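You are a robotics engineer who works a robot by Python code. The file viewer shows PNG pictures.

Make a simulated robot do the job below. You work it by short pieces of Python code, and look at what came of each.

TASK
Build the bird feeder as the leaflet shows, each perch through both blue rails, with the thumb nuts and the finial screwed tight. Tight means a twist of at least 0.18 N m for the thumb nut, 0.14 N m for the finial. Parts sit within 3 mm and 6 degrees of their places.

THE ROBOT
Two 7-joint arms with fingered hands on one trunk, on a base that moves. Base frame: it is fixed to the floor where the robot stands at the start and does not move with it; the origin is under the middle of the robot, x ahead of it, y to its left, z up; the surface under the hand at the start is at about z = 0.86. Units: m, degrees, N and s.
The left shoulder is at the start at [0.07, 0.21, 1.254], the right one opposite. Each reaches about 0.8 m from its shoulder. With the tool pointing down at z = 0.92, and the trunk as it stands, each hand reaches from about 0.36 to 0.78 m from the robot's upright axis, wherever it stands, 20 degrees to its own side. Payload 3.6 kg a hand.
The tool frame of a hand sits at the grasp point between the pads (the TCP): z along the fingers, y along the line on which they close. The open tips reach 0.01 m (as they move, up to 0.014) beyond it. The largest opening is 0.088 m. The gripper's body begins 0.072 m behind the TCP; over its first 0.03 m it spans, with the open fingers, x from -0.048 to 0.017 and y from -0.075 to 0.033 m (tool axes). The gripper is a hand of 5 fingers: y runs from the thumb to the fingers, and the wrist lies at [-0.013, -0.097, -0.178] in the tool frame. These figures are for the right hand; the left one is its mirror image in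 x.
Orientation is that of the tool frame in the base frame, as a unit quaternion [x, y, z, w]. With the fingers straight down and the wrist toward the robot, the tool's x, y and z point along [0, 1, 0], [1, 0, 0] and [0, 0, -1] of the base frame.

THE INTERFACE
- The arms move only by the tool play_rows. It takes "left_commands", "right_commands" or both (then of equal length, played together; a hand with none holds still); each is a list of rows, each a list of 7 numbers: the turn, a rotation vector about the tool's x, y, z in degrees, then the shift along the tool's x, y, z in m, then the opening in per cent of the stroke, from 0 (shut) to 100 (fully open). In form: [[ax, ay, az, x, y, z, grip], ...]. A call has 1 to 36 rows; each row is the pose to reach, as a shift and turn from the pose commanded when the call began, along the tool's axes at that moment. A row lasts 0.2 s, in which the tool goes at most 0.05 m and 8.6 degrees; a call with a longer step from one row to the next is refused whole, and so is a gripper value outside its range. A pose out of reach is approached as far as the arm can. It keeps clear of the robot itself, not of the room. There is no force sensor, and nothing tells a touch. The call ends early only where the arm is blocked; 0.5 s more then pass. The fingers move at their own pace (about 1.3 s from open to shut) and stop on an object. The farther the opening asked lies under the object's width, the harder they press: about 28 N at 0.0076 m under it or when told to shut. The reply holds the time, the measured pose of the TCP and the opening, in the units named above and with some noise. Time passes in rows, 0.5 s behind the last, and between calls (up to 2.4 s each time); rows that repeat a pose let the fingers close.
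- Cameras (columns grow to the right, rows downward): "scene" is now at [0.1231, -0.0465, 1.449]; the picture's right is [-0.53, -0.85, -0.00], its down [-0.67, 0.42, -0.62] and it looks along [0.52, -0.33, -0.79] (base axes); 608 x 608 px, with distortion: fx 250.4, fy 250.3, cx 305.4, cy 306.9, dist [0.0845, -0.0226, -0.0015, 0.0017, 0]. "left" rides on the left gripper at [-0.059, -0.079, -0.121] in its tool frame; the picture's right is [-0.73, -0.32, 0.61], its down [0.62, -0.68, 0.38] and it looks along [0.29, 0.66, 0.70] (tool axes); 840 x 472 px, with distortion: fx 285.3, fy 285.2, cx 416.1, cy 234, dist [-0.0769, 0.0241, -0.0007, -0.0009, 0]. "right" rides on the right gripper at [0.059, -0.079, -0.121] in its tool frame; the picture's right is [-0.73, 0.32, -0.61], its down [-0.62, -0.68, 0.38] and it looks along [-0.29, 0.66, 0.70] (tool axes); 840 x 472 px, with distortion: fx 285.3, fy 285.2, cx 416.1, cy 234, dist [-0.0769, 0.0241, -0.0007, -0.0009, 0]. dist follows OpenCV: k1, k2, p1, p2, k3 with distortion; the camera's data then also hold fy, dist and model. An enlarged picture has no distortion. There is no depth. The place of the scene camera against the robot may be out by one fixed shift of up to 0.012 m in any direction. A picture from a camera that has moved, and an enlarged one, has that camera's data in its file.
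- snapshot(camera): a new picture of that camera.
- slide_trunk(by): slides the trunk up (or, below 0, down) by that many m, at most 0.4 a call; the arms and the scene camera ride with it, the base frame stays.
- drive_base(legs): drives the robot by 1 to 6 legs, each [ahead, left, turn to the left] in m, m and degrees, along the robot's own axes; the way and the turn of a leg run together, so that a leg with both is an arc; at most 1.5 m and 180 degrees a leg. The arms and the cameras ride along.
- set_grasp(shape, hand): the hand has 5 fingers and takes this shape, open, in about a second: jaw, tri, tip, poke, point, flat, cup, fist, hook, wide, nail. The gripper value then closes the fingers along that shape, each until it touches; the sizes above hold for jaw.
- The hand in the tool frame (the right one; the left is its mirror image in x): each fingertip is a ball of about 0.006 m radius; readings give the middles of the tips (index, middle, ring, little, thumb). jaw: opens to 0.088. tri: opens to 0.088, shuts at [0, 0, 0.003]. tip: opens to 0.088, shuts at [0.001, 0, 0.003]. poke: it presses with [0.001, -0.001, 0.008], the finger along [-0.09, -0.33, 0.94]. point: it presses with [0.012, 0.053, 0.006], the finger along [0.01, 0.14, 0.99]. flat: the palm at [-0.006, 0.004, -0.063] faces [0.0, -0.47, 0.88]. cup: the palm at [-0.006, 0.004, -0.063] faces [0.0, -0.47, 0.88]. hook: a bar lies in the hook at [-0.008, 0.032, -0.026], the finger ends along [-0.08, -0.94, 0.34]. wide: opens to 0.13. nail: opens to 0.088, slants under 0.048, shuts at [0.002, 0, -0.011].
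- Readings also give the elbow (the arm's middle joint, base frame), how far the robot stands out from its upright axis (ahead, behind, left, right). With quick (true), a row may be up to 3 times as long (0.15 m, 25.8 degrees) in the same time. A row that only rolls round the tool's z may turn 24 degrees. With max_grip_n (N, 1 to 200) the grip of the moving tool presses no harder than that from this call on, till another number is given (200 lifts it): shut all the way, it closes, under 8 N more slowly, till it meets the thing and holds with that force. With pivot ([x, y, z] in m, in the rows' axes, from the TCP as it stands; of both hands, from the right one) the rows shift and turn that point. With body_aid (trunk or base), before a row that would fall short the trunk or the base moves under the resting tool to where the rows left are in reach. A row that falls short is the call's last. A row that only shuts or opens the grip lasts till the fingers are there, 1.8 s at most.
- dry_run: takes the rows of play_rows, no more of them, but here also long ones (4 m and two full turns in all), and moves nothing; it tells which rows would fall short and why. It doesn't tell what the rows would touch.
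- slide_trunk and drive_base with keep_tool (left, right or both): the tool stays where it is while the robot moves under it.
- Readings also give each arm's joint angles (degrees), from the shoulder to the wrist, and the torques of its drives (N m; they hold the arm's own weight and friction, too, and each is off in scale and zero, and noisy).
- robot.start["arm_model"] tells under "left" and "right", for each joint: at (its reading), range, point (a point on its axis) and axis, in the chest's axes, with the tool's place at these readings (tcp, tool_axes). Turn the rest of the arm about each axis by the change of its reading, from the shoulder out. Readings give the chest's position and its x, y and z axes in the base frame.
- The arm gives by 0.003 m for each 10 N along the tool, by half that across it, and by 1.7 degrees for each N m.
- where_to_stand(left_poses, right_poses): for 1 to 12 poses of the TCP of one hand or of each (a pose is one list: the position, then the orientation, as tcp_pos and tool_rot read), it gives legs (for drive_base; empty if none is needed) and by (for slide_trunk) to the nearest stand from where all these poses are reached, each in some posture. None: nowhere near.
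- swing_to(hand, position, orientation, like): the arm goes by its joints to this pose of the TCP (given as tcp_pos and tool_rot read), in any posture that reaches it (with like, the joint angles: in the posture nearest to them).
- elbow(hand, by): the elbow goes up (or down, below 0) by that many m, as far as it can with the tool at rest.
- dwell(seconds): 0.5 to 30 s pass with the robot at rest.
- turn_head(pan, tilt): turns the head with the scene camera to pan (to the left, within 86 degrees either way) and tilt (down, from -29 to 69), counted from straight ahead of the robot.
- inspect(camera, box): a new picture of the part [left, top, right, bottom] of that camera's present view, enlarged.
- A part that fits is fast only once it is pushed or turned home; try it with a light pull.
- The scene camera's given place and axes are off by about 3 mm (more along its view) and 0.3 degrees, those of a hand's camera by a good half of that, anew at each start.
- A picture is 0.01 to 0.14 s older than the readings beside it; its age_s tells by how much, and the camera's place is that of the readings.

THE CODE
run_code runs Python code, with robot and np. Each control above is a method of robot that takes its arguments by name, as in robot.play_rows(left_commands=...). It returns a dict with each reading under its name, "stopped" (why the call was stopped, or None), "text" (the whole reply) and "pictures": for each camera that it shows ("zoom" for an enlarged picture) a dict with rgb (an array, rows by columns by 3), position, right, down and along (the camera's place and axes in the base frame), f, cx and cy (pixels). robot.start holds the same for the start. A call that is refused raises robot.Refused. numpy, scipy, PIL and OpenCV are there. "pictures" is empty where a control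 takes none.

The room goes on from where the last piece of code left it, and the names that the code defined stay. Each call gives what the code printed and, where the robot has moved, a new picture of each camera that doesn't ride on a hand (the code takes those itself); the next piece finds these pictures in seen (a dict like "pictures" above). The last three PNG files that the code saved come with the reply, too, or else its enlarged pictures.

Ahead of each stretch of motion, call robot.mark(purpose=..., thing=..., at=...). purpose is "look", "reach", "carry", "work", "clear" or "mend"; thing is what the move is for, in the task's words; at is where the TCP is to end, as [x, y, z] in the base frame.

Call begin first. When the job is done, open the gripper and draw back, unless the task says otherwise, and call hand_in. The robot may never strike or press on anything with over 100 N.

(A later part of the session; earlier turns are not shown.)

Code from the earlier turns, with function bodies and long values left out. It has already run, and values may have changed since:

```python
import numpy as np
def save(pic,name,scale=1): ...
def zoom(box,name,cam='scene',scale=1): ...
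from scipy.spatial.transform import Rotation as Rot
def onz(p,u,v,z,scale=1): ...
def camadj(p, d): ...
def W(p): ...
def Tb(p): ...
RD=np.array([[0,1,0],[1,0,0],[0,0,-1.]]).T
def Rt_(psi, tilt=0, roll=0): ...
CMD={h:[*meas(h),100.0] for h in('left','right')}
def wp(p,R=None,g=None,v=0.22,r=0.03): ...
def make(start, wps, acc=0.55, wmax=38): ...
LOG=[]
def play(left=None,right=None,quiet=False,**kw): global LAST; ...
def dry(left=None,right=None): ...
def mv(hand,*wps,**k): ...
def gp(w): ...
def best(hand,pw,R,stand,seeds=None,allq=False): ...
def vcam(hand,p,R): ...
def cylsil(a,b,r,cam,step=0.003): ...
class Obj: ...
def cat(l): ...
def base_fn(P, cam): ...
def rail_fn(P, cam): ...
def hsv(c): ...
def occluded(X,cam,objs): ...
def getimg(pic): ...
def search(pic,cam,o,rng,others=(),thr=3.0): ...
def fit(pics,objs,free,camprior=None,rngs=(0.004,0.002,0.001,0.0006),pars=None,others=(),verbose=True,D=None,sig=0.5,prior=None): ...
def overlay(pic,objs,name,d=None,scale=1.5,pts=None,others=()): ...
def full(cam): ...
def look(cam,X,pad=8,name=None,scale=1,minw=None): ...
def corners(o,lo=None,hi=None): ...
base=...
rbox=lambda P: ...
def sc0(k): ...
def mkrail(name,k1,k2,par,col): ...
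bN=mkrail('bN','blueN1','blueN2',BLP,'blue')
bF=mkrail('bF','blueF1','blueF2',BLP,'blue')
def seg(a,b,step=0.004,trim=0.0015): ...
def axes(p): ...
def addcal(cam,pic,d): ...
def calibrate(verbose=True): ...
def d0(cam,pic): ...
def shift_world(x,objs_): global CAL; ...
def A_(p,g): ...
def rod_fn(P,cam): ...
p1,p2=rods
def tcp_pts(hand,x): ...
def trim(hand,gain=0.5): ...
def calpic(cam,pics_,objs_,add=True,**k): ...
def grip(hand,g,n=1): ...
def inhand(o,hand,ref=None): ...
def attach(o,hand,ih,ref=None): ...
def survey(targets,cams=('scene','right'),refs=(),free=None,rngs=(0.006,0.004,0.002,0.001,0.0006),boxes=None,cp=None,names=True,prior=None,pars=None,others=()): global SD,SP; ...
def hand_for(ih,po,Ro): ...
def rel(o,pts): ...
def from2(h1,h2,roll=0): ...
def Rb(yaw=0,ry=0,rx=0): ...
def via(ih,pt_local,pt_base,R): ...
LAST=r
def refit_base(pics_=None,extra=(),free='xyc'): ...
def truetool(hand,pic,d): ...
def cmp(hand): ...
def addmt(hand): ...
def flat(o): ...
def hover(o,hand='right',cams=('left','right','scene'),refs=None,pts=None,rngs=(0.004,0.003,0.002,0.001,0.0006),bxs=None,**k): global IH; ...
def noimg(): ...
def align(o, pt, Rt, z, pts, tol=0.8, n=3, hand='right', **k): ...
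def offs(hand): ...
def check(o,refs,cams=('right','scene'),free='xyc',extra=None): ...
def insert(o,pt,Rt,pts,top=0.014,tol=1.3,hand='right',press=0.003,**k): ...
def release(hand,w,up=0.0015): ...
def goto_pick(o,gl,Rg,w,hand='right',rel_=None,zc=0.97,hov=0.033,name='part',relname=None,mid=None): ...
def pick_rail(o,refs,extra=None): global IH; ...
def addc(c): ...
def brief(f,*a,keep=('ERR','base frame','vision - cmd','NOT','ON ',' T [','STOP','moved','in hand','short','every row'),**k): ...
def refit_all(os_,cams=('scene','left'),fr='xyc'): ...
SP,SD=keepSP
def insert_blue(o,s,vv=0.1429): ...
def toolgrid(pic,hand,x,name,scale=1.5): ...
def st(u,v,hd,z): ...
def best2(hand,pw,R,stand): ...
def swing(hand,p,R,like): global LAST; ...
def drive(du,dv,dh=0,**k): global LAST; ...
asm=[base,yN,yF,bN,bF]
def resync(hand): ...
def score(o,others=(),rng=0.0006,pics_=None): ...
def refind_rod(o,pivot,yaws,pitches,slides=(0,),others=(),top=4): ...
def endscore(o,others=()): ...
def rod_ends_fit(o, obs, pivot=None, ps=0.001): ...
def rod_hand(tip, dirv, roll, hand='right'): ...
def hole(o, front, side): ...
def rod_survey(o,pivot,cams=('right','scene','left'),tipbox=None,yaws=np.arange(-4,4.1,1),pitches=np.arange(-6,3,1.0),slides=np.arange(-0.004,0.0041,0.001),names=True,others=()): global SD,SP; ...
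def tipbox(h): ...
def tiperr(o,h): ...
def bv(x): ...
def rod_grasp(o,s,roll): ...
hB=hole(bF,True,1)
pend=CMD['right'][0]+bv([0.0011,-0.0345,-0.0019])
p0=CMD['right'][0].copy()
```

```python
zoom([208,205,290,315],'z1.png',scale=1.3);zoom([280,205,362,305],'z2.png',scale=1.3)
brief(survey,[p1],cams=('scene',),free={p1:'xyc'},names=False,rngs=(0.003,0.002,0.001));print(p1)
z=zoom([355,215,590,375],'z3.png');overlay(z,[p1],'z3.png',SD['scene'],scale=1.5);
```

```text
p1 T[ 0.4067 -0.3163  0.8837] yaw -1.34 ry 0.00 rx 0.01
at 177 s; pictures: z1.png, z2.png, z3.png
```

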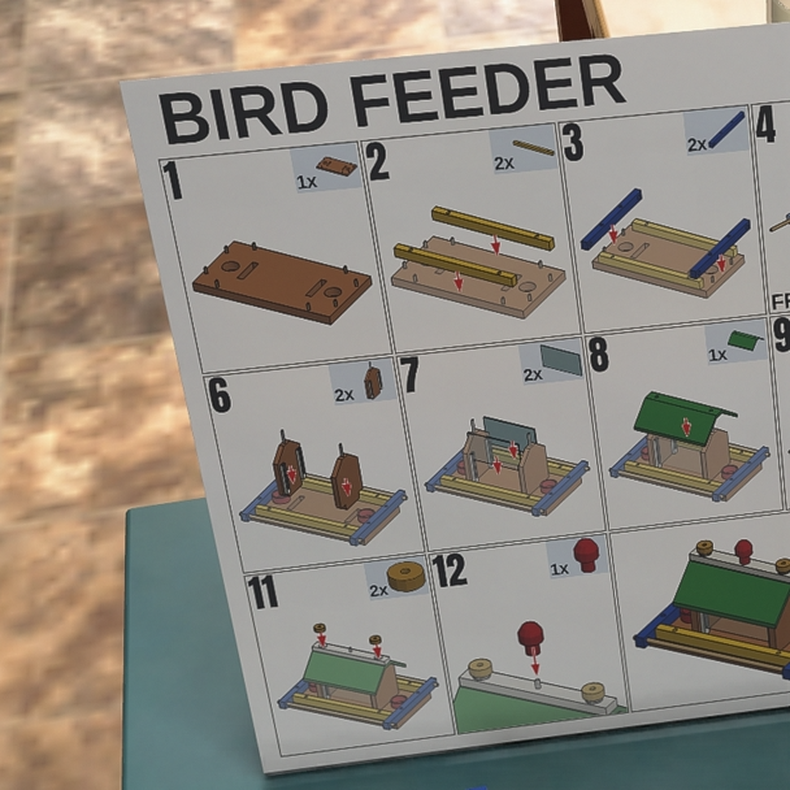

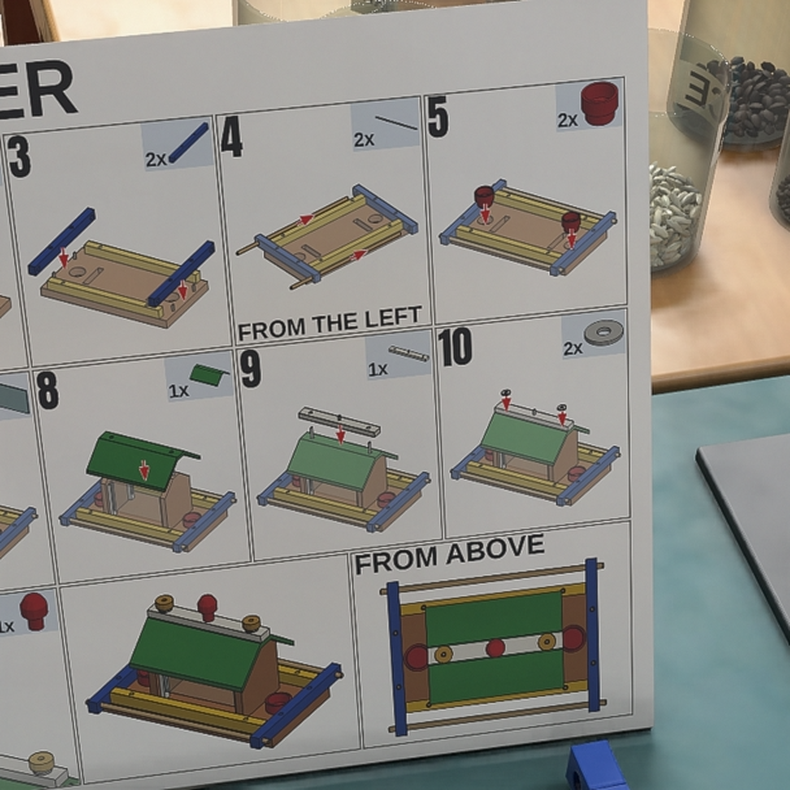

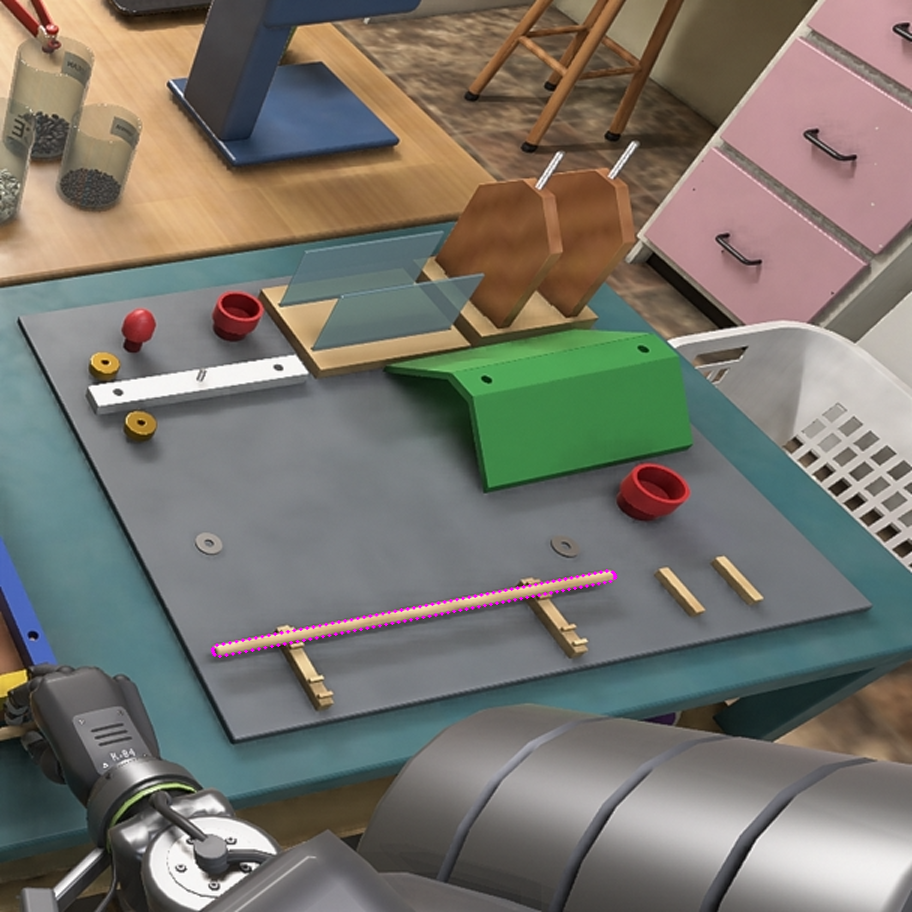

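```python
p0,R0,g0=CMD['right']
rel_=[(p0,R0,gp(0.012)),(p0,R0,gp(0.016)),(p0,R0,gp(0.016))]
rel_+=make(rel_[-1],[wp(p0-R0[:,2]*0.03,v=0.08,r=0.01),wp(p0-R0[:,2]*0.04+[0,0,0.02],v=0.12)])
G,RG=rod_grasp(p1,0.10,0)
seq=make(rel_[-1],[wp([*(G+W([0,0.1,0]))[:2],0.96],RG,gp(0.024),r=0.06),wp(G+[0,0,0.06],r=0.03),wp(G+[0,0,0.022],v=0.12)])
print(len(rel_),len(seq));r=dry(right=(rel_+seq)[-36:])
print(best(  'right',G,RG,st(-0.02,0.23,18.92,1.334)))
print(LAST['text'])
```

```text
7 12
every row is in reach
right fingertips at the last pose, as now bent (base frame): [[0.272, -0.484, 0.904], [0.267, -0.498, 0.904], [0.251, -0.507, 0.963], [0.247, -0.516, 0.967], [0.255, -0.486, 0.905]]
(array([-32.3308,  46.5992,  45.0518,  56.6822,  86.7947, -47.1104, -51.4945]), np.float64(33.66919807496765))
time: 176.8
left_tcp_pos: [0.5687, 0.4286, 1.0011]
left_tool_rot: [0.964, 0.266, 0.0, 0.001]
left_opening: 0.0877
left_shape: jaw
left_fingertips: [[-0.0047, 0.0494, 0.0015], [0.0087, 0.0499, 0.0024], [0.0237, 0.0503, -0.0006], [0.0366, 0.0478, -0.015], [0.001, -0.0495, 0.0006]]
left_joint angles: [84.5, 56.6, -110.9, 97.0, 103.1, -30.6, -30.6]
left_joint torques: [11.08, 0.13, 6.0, 0.58, 0.18, 0.44, 0.02]
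left_elbow: [0.3149, 0.6737, 1.3022]
right_tcp_pos: [0.36, -0.1259, 0.8903]
right_tool_rot: [0.793, 0.568, 0.129, 0.176]
right_opening: 0.0014
right_shape: tri
right_fingertips: [[0.0081, 0.0074, 0.0043], [-0.0074, 0.0084, 0.0044], [-0.0206, -0.0038, -0.0546], [-0.0316, -0.0042, -0.0592], [0.0, -0.0079, 0.0027]]
right_joint angles: [-48.0, 45.9, -8.9, 120.8, -53.3, -43.8, 101.5]
right_joint torques: [-1.88, 6.05, 1.77, 3.85, -0.27, -0.14, 0.0]
right_elbow: [-0.0155, -0.2006, 1.1667]
right joints allow a turn about the tool's z of: [90.0, -80.0]
trunk travel left (down, up): [-0.87, 0.07]
robot x, y, heading: [0.0539, 0.2244, -0.0]
stands out: [0.578, 0.267, 0.524, 0.505]
chest position: [0.0564, 0.2238, 1.3336]
chest axes: [[1.0, -0.0001, -0.0014], [0.0001, 1.0, 0.0], [0.0014, 0.0, 1.0]]
head pan, tilt: [-32.0, 51.7]
at 177 s; pictures: scene
```

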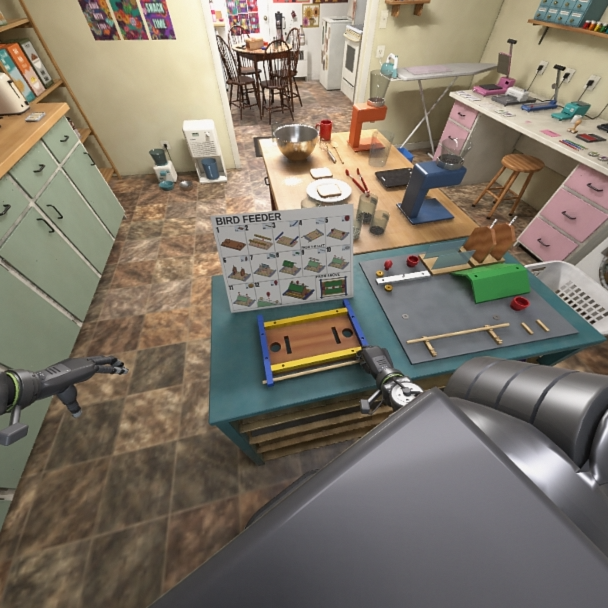

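```python
robot.mark(purpose='clear',thing='front perch',at=rel_[-1][0].tolist());play(right=rel_,quiet=True)
robot.mark(purpose='reach',thing='far perch',at=G.tolist());play(right=seq)
brief(survey,[p1,p2],cams=('scene','right'),refs=asm,free={p1:'xyc',p2:'xyz'},boxes={'scene':[corners(p1),np.vstack([corners(p2),corners(base)])],'right':[corners(p1)]},rngs=(0.003,0.002,0.001,0.0006));print(p1,base.loc(p2.p)*1000);cmp('right');print(Tb(offs('right'))*1000)
```

```text
t 183.3 stopped: None
  right T [ 0.4048 -0.3765  0.9077] err mm [-1.3 -0.2 -1.5] deg [0.15 0.02 0.15] open 0.0244 q [-38.0, 47.0, 47.6, 62.5, 87.4, -47.6, -47.1] tq [-1.67, 15.56, 3.23, 2.19, 0.16, 0.29, -0.05]
p1 T[ 0.4061 -0.3153  0.8837] yaw -1.37 ry 0.00 rx 0.01 [-100.9592    0.6078    8.5463]
right vision - cmd [-0.94 -1.23 -2.11] [0.14 0.04 0.05]
right vision - read [ 0.32 -1.06 -0.62] [-0.01  0.01 -0.1 ]
[-0.9365 -1.229  -2.1135]
at 183 s; pictures: scene, z1.png, z2.png, z3.png
```

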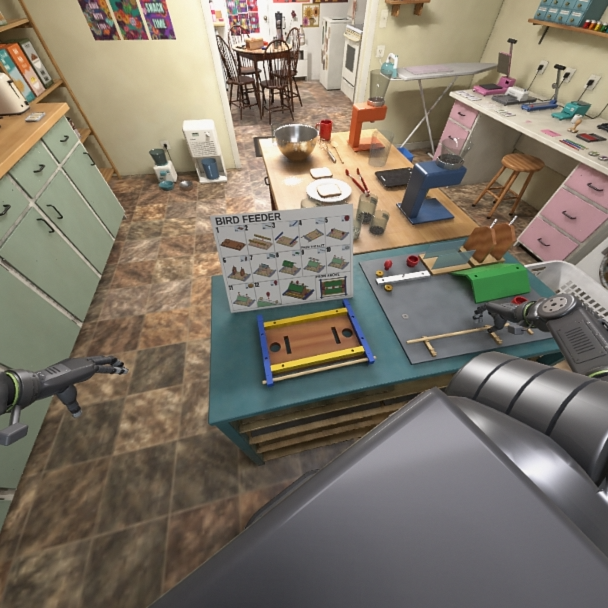

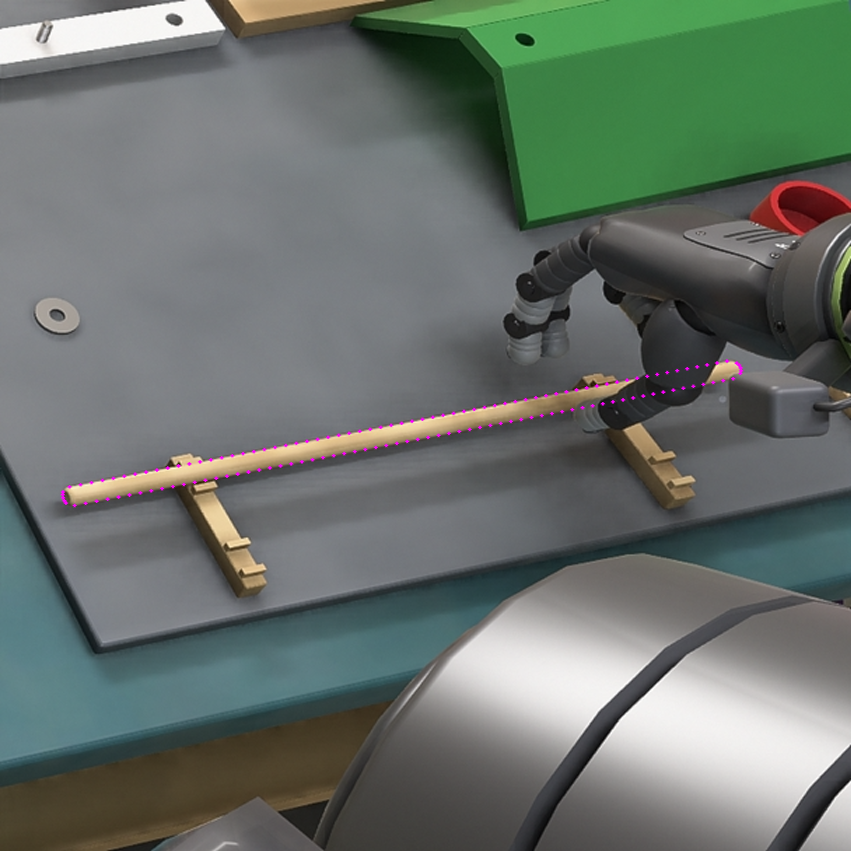

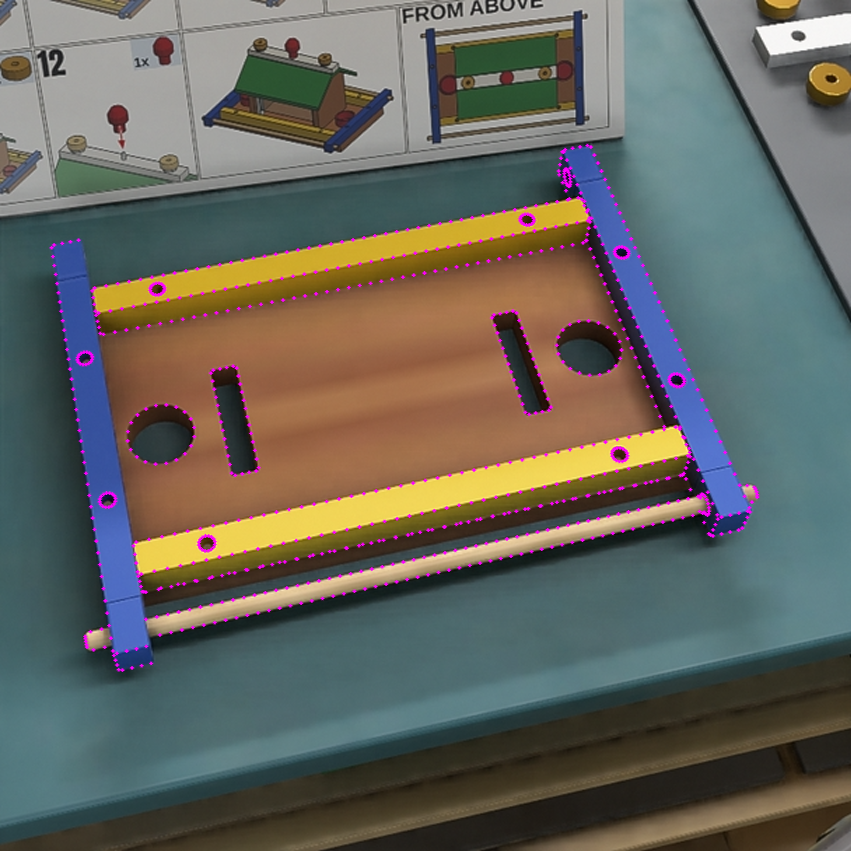

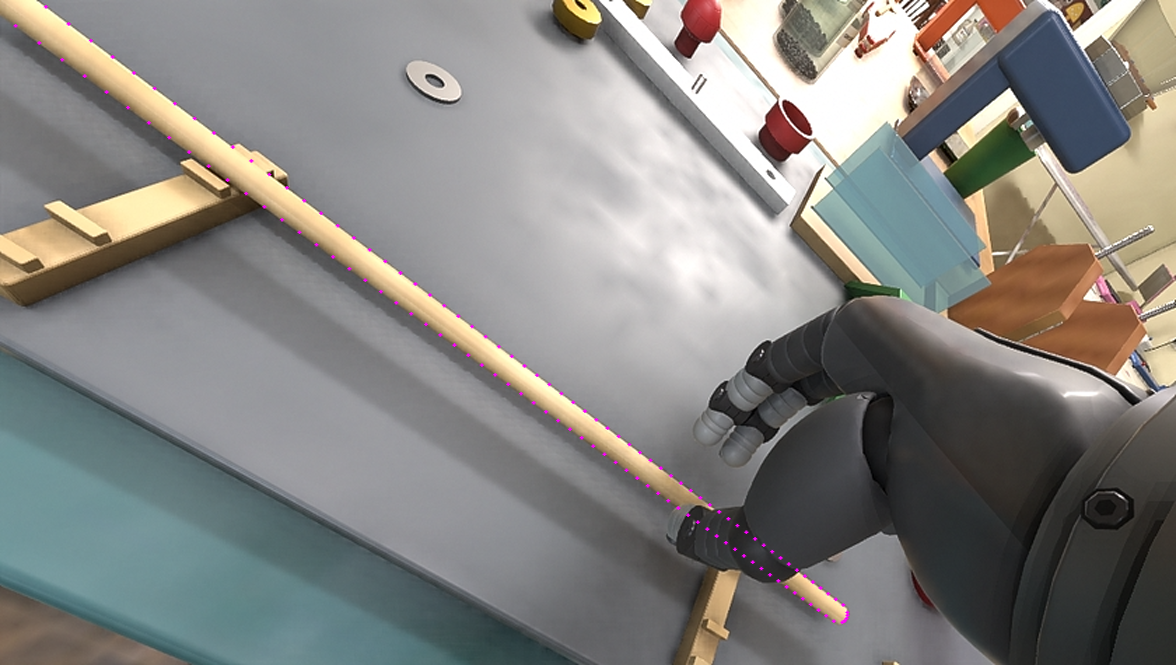

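```python
of=offs('right');G,RG=rod_grasp(p1,0.10,0)
play(right=mv('right',wp(G-of*[1,1,0.6],RG,v=0.06)))
brief(survey,[p1],cams=('scene','right'),refs=asm,free={p1:'xyc'},boxes={'scene':[corners(p1),corners(base)],'right':[corners(p1)]},rngs=(0.003,0.002,0.001,0.0006),names=False);print(p1)
tp,tR=cmp('right');print('rod axis in tool',(tR.T@(p1.w([0,-0.06,0])-tp)*1000).round(2));overlay(SP[2][0],[p1],'z1.png',SD['right']);
```

```text
t 184.4 stopped: None
  right T [ 0.4064 -0.3753  0.8872] err mm [ 0.1 -1.2 -1.3] deg [0.15 0.02 0.18] open 0.0244 q [-34.1, 46.5, 45.1, 58.5, 87.6, -46.6, -50.5] tq [-1.22, 15.31, 3.08, 1.93, 0.17, 0.24, -0.02]
p1 T[ 0.4061 -0.3182  0.8837] yaw -1.40 ry 0.00 rx 0.01
right vision - cmd [ 0.43 -1.43 -1.63] [0.25 0.15 0.14]
right vision - read [ 0.35 -0.2  -0.38] [ 0.09  0.13 -0.04]
rod axis in tool [-2.72 -2.14  3.13]
at 184 s; pictures: scene, z1.png
```

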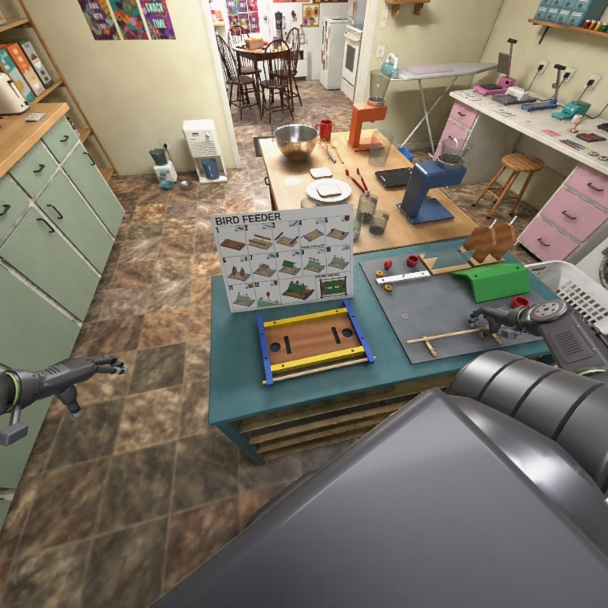

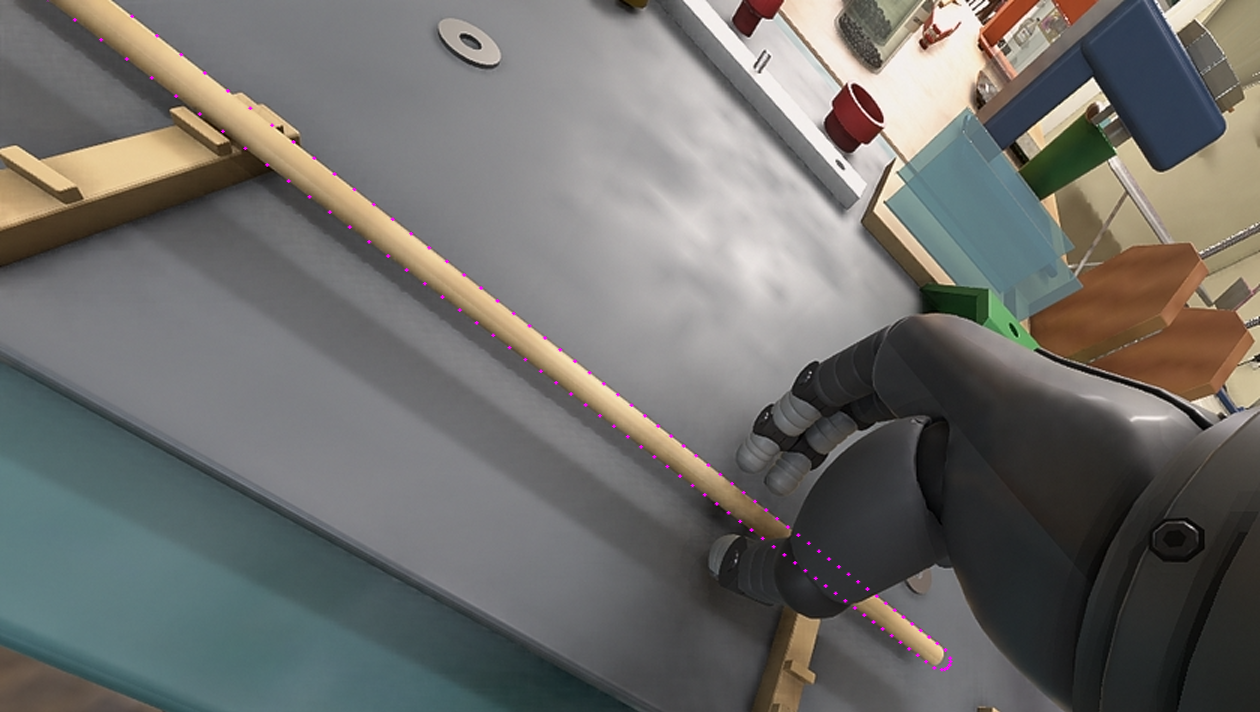

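```python
p1.p=W([0.4061,-0.3153,0.8837])
CMD['right'][0]=CMD['right'][0]+W([-0.0005,0,0.0002])*0
play(right=grip('right',0,1),max_grip_n=6)
IH=inhand(p1,'right')
robot.mark(purpose='carry',thing='far perch',at=W([0.586,0.37,0.892]).tolist())
p0=CMD['right'][0].copy()
play(right=mv('right',wp(p0+[0,0,0.012],v=0.04,r=0),wp(p0+[0,0,0.04],v=0.1)))
attach(p1,'right',IH)
brief(rod_survey,p1,None,cams=('right','scene'));IH=inhand(p1,'right');print(p1,LAST['right_fingertips'])
```

```text
t 186.3 stopped: None
  right T [ 0.407  -0.3752  0.8871] err mm [ 0.6 -1.2 -1.4] deg [0.15 0.02 0.18] open 0.0031 q [-34.1, 46.5, 45.1, 58.5, 87.6, -46.5, -50.5] tq [-2.88, 15.23, 2.76, 1.45, 0.0, -0.04, -0.07]
p1 in hand [58.7 -1.7  4.8] [-0.03  0.    0.  ]
t 187.6 stopped: None
  right T [ 0.4081 -0.3745  0.9281] err mm [ 1.7 -0.5 -0.4] deg [0.06 0.09 0.18] open 0.0029 q [-41.1, 47.2, 50.3, 66.9, 85.9, -48.8, -42.8] tq [-3.11, 15.23, 3.72, 2.4, 0.21, 0.16, 0.04]
p1 in hand [58.5 -3.9  7.1] [ 2.08 -0.04 -0.5 ]
p1 T[ 0.4039 -0.3155  0.9214] yaw 0.71 ry -0.04 rx -0.49 [[0.0078, 0.0046, 0.0038], [-0.009, 0.0056, 0.004], [-0.0209, -0.0053, -0.0535], [-0.0313, -0.0062, -0.0584], [0.0006, -0.0111, 0.0018]]
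at 188 s; pictures: scene, z1.png, z2.png
```

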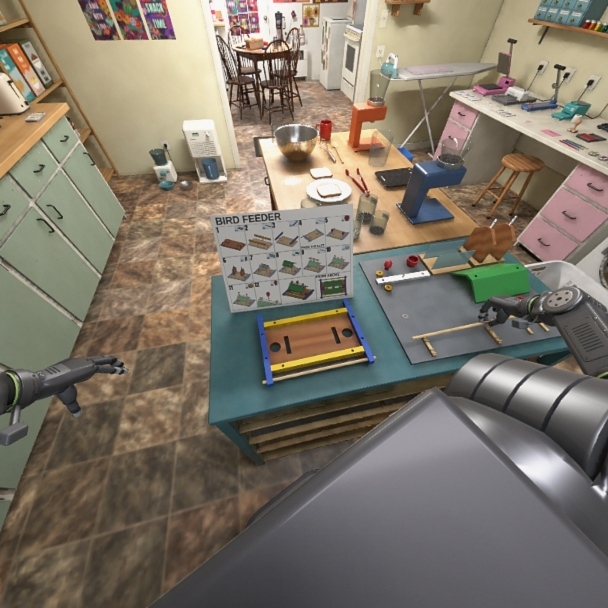

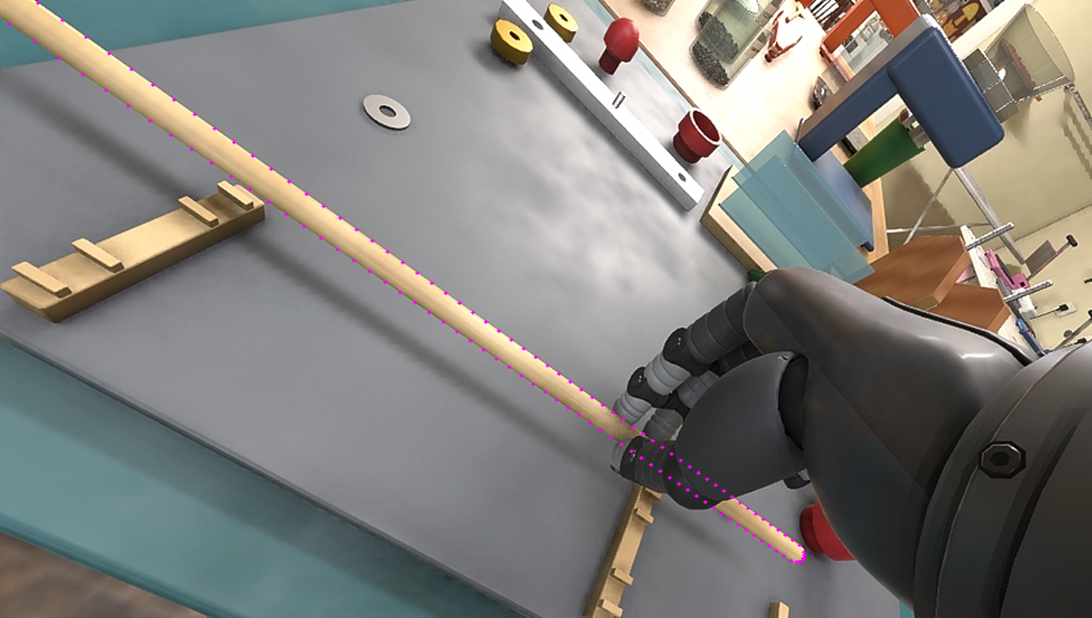

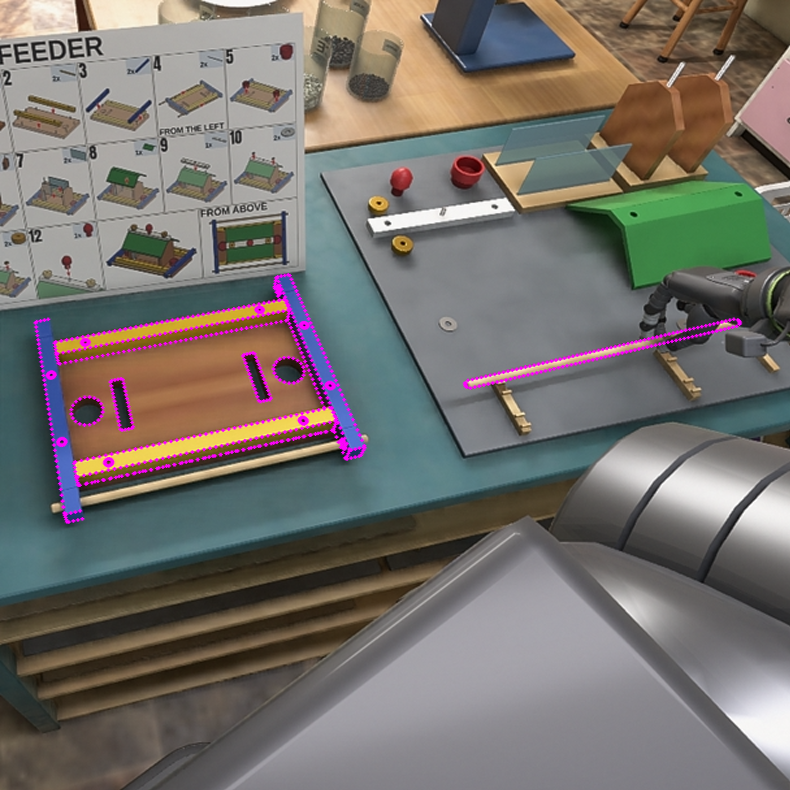

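```python
hA=hole(bN,False,1);hB=hole(bF,False,1);print(Tb(hA),Tb(hB))
vd=(hA-hB)/np.linalg.norm(hA-hB)
P,R=rod_hand(hA+vd*0.010+[0,0,0.001],vd,0);print(Tb(P))
seq=mv('right',wp(W([0.43,-0.33,0.955]),r=0.04),wp(W([0.55,0.05,0.955]),R,r=0.1),wp(P+vd*0.012+[0,0,0.055],r=0.03),wp(P+vd*0.008+[0,0,0.01],v=0.1,r=0.006),wp(P,v=0.04))
print(len(seq));r=dry(right=seq)
if 'every row' in r['text']:
    robot.mark(purpose='carry',thing='far perch',at=P.tolist());play(right=seq)
    attach(p1,'right',IH);brief(rod_survey,p1,None,tipbox=tipbox(hA),yaws=np.arange(-3,3.1,1),pitches=np.arange(-3,2.1,1),others=[p2]);e=tiperr(p1,hA);IH=inhand(p1,'right')
```

```text
[0.5853 0.2635 0.8883] [ 0.5861 -0.0204  0.8888]
[0.5868 0.3749 0.8957]
23
every row is in reach
right fingertips at the last pose, as now bent (base frame): [[0.684, 0.17, 0.892], [0.679, 0.154, 0.892], [0.664, 0.146, 0.95], [0.659, 0.136, 0.955], [0.666, 0.168, 0.894]]
t 193.5 stopped: None
  right T [0.5881 0.3753 0.8965] err mm [1.3 0.4 0.8] deg [0.17 0.02 0.08] open 0.0001 q [43.6, 5.4, -55.3, 58.8, 3.0, -68.7, 70.0] tq [19.65, -1.56, 2.11, 3.79, -0.28, 0.06, -0.04]
TIP vs hole mm [-2.97 10.35  4.19] tail dir deg u,z [ 1.13 -1.12]
p1 in hand [58.8 -3.   6.7] [ 0.71 -0.05 -1.53]
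at 193 s; pictures: scene, z1.png, z2.png, z3.png
```

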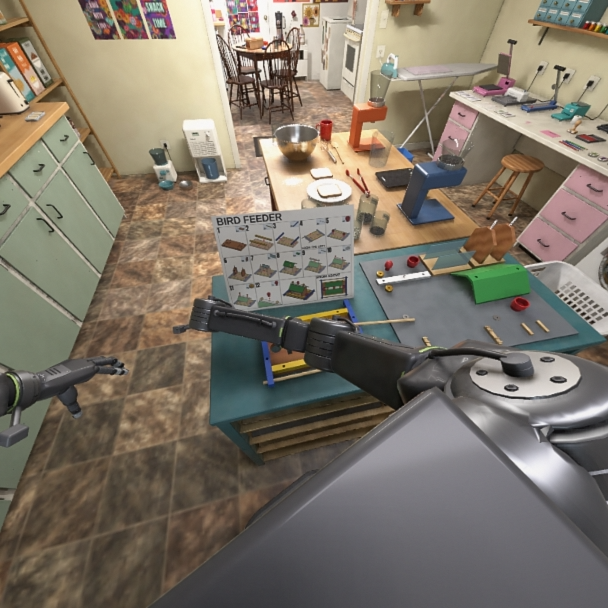

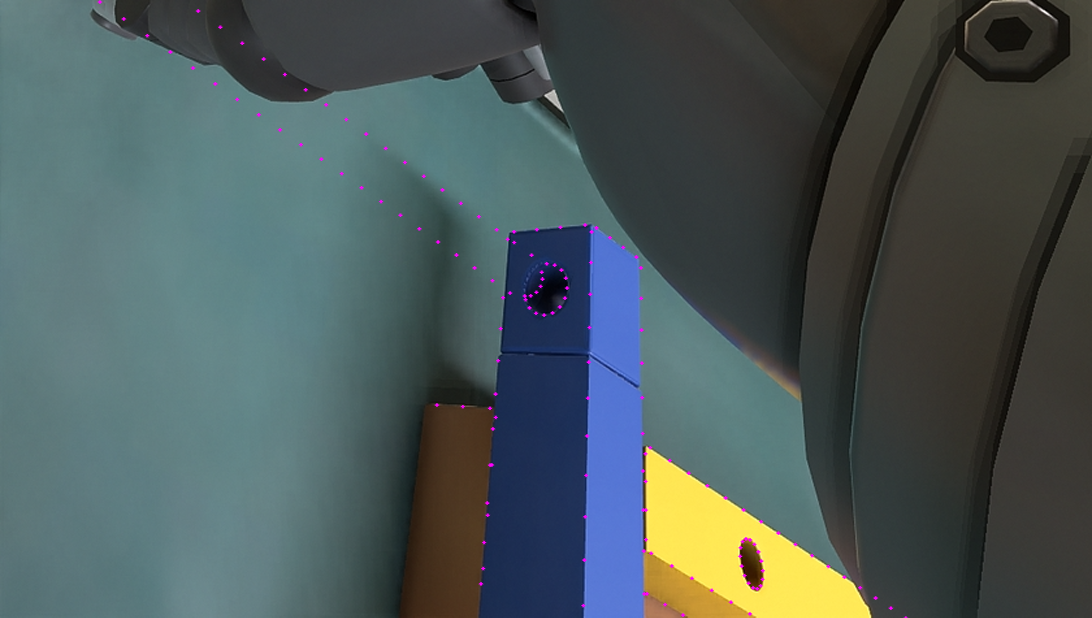

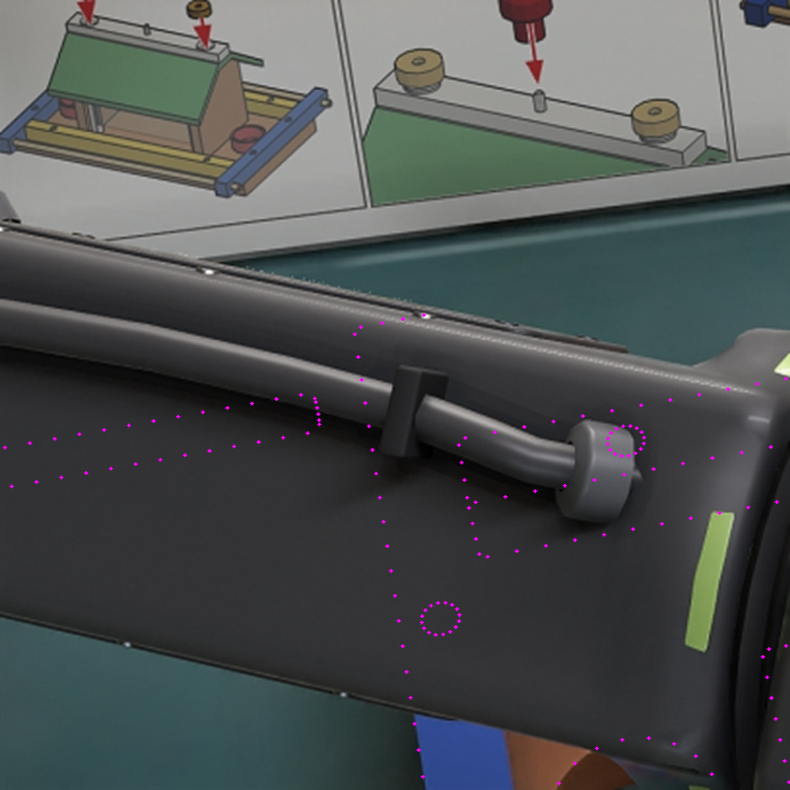

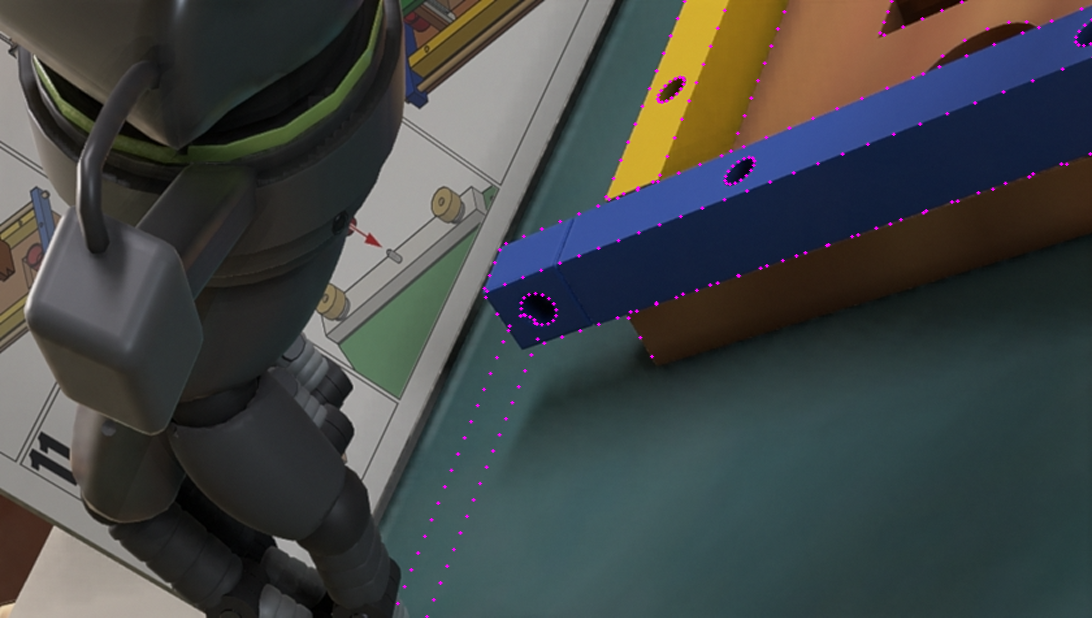

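```python
zoom([320,280,440,370],'z1.png',scale=1.3);save(full('left'),'z2.png',1.5);save(full('right'),'z3.png',1.5)
print(LOG[-1][0]['text'])
```

```text
time: 193.5
left_tcp_pos: [0.5694, 0.4302, 1.0]
left_tool_rot: [0.964, 0.266, 0.0, 0.002]
left_opening: 0.0877
left_shape: jaw
left_fingertips: [[-0.0047, 0.0494, 0.0015], [0.0087, 0.0499, 0.0024], [0.0237, 0.0503, -0.0006], [0.0366, 0.0478, -0.015], [0.001, -0.0495, 0.0006]]
left_joint angles: [84.5, 56.8, -111.1, 97.3, 102.7, -30.3, -30.3]
left_joint torques: [10.99, 0.29, 5.92, 1.27, 0.28, 0.43, 0.1]
left_elbow: [0.3138, 0.6743, 1.3052]
right_tcp_pos: [0.678, 0.1643, 0.8965]
right_tool_rot: [0.823, 0.568, 0.004, -0.003]
right_opening: 0.0001
right_shape: tri
right_fingertips: [[0.0069, 0.0023, 0.0031], [-0.0073, 0.0005, 0.0032], [-0.0205, -0.0032, -0.0555], [-0.0309, -0.0053, -0.0593], [0.0, -0.0026, 0.002]]
right_joint angles: [43.6, 5.4, -55.3, 58.8, 3.0, -68.7, 70.0]
right_joint torques: [19.65, -1.56, 2.11, 3.79, -0.28, 0.06, -0.04]
right_elbow: [0.3484, 0.0087, 1.1222]
right joints allow a turn about the tool's z of: [40.0, -90.0]
trunk travel left (down, up): [-0.87, 0.07]
robot x, y, heading: [0.0539, 0.2244, -0.0]
stands out: [0.657, 0.267, 0.526, 0.293]
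chest position: [0.0589, 0.2248, 1.3355]
chest axes: [[1.0, -0.0001, -0.0031], [0.0001, 1.0, -0.001], [0.0031, 0.001, 1.0]]
head pan, tilt: [-32.0, 51.7]
at 193 s; pictures: z1.png, z2.png, z3.png
```

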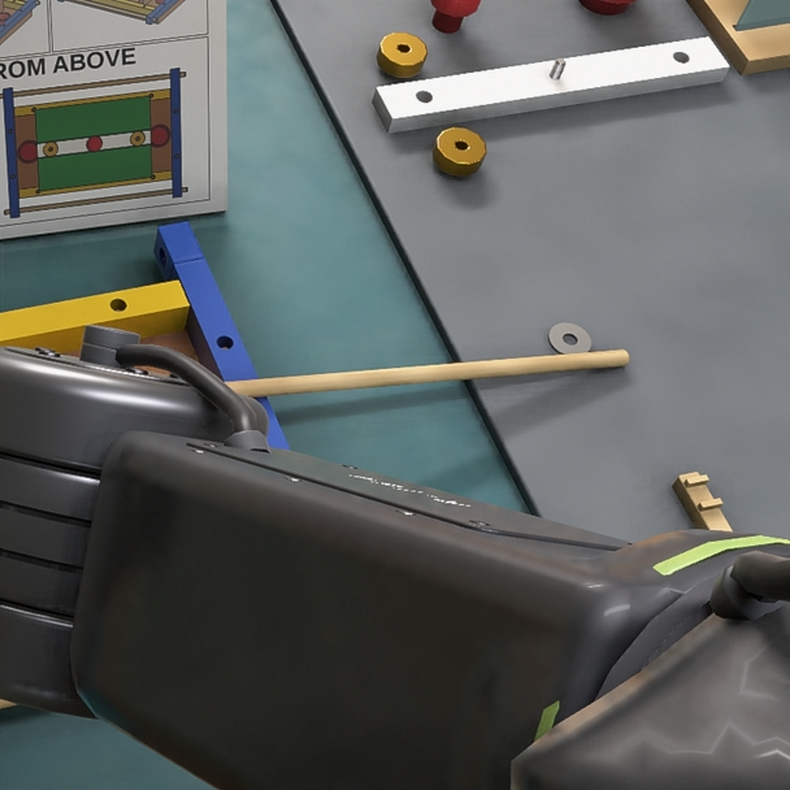

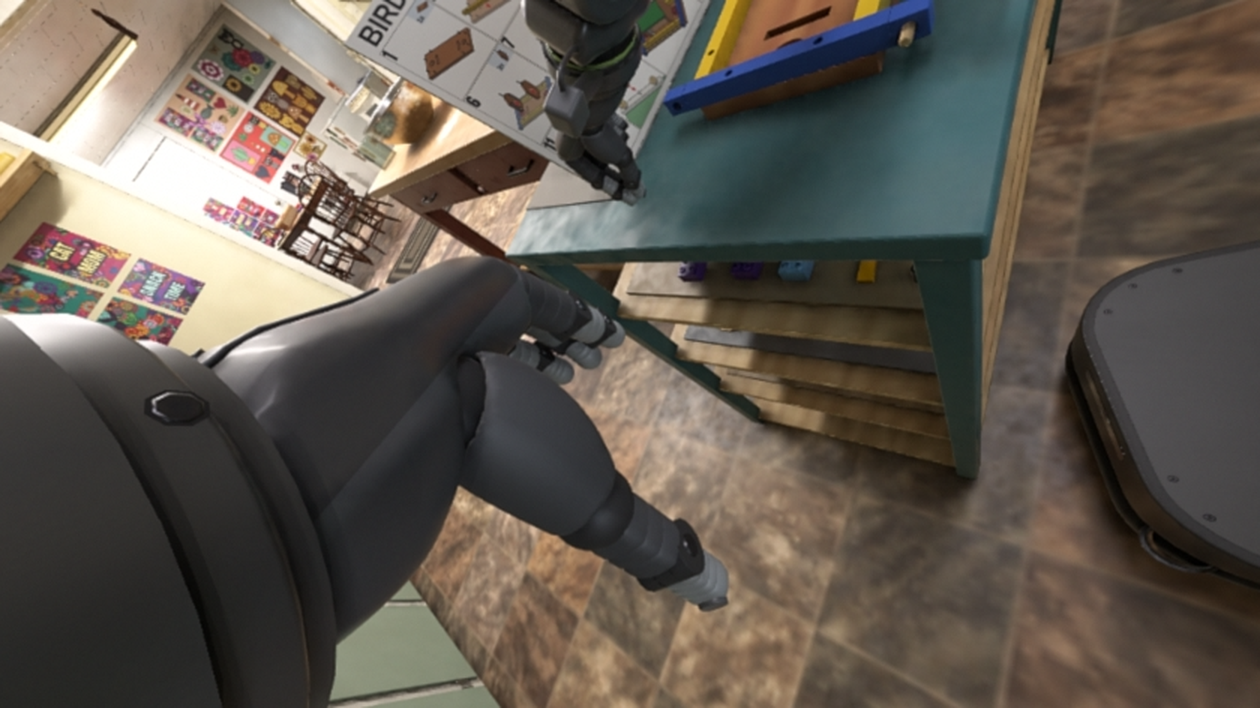

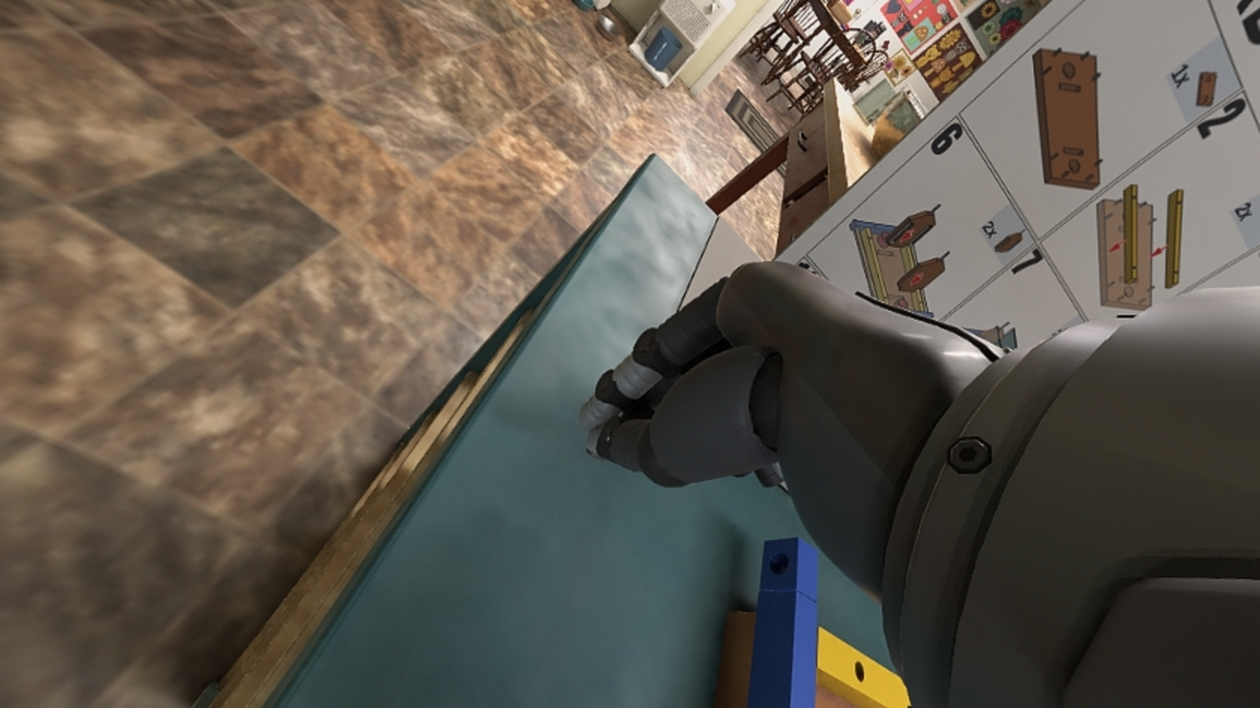

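```python
z=robot.inspect(camera='scene',box=[320,280,440,370])['pictures']['zoom'];dz=d0('scene',z);cz=camadj(z,dz)
sc=790/z['rgb'].shape[1]
tip=onz(cz,628,357,0.8737,sc);sup=onz(cz,250,388,0.9023,sc);print(Tb(tip),Tb(sup),np.linalg.norm(tip-sup))
y=(sup-tip)/np.linalg.norm(sup-tip);x=np.cross(y,[0,0,1]);x/=np.linalg.norm(x);p1.R=np.array([x,y,np.cross(x,y)]).T;p1.p=tip+y*0.16
fit([(z,'scene')],[p1],{p1:'xyc'},D={'scene':dz},rngs=(0.002,0.001));overlay(z,[p1]+asm,'z1.png',dz)
G,RG=rod_grasp(p1,0.16,0);print(Tb(G),base.loc(G))
sB=st(-0.02,0.23,18.92,1.334)
print(best2('right',G,RG,sB),[best2('right',W([0.586,v,0.892]),Rt_(0),sB) for v in(0.3,0.375,0.435,0.46)])
```

```text
[ 0.4878 -0.2244  0.8737] [ 0.4945 -0.0295  0.9023] 0.1970919476931886
   scene p1 87 / 140 med px 0.35;
p1 T[ 0.4934 -0.0645  0.8969] yaw -1.80 ry 0.00 rx 8.34 {}
  sd [0.07 0.16 0.82]
[ 0.4942 -0.065   0.9004] [ 0.0108 -0.1778  0.0221]
 40/ 40  [' 16/ 27 ', ' 16/ 27 ', ' 14/ 17 ', '  none  ']
at 193 s; pictures: z1.png
```

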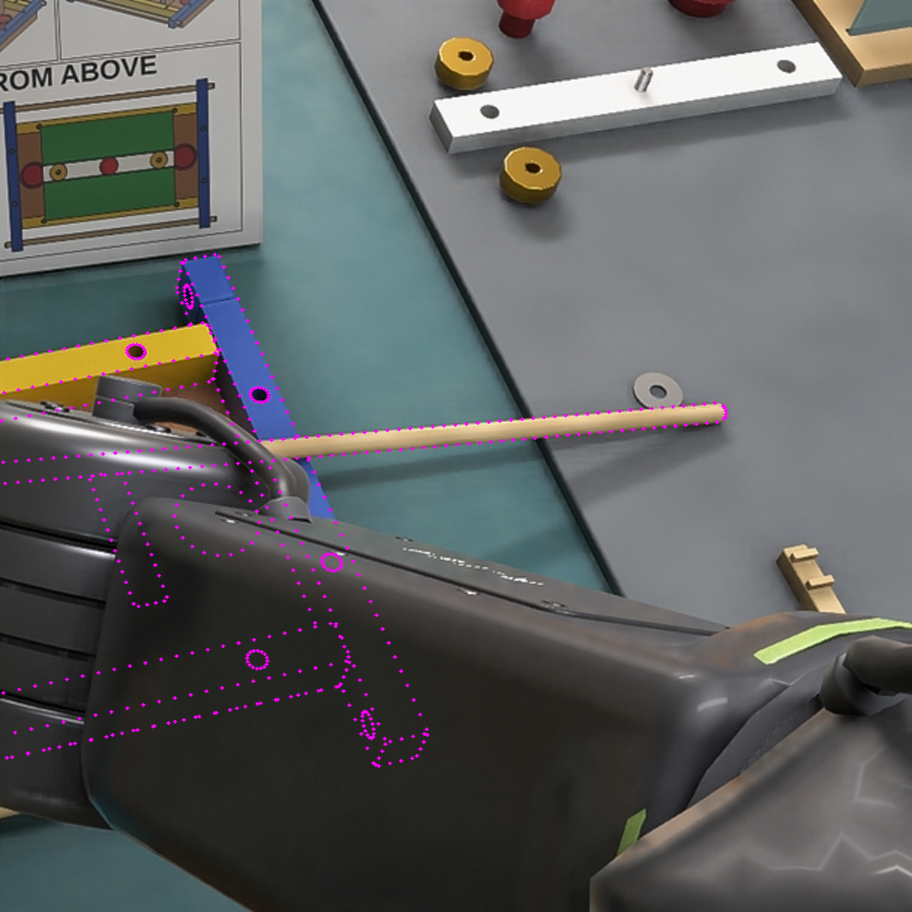

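```python
def rod_grasp(o,s,roll,dz=0.0025):
    y=o.R[:,1];x=np.cross(y,[0,0,1]);x/=np.linalg.norm(x);Ro=np.array([x,y,np.cross(x,y)]).T
    R=Ro@Rot.from_euler('y',roll,degrees=True).as_matrix()@RD
    return o.w([0,-0.16+s,0])-R@np.array([0,-0.0008,dz]),R
G,RG=rod_grasp(p1,0.157,0);p0=CMD['right'][0]
seq=mv('right',wp(p0+W([-0.01,0,0.06]),g=gp(0.01),r=0.04),wp(G+W([0,0.03,0.07]),RG,gp(0.024),r=0.04),wp(G-RG[:,2]*0.02,v=0.1))
r=dry(right=seq)
if 'every row' in r['text']:
    robot.mark(purpose='mend',thing='far perch',at=G.tolist());play(right=seq)
    brief(survey,[p1],cams=('scene','right'),refs=asm+[p2],free={p1:'xyzac'},boxes={'scene':[np.vstack([corners(p1),corners(base)])],'right':[corners(p1)]},rngs=(0.003,0.002,0.001,0.0006));print(p1);cmp('right')
```

```text
every row is in reach
right fingertips at the last pose, as now bent (base frame): [[0.449, -0.222, 0.916], [0.443, -0.234, 0.914], [0.431, -0.254, 0.97], [0.426, -0.263, 0.972], [0.442, -0.227, 0.916]]
t 197.2 stopped: None
  right T [ 0.4929 -0.0731  0.9176] err mm [-1.  -2.3 -1.1] deg [0.22 0.07 0.05] open 0.0239 q [12.6, 88.9, -60.9, 107.1, 10.0, -24.4, 101.4] tq [5.85, 15.11, 3.12, 0.2, -0.18, 0.05, 0.04]
p1 T[ 0.4921 -0.0653  0.8987] yaw -1.65 ry 0.01 rx 8.66
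right vision - cmd [-1.79 -2.86  0.79] [ 0.   -0.09 -0.13]
right vision - read [-0.75 -0.51  1.93] [-0.22 -0.16 -0.18]
at 197 s; pictures: scene, z1.png, z2.png
```

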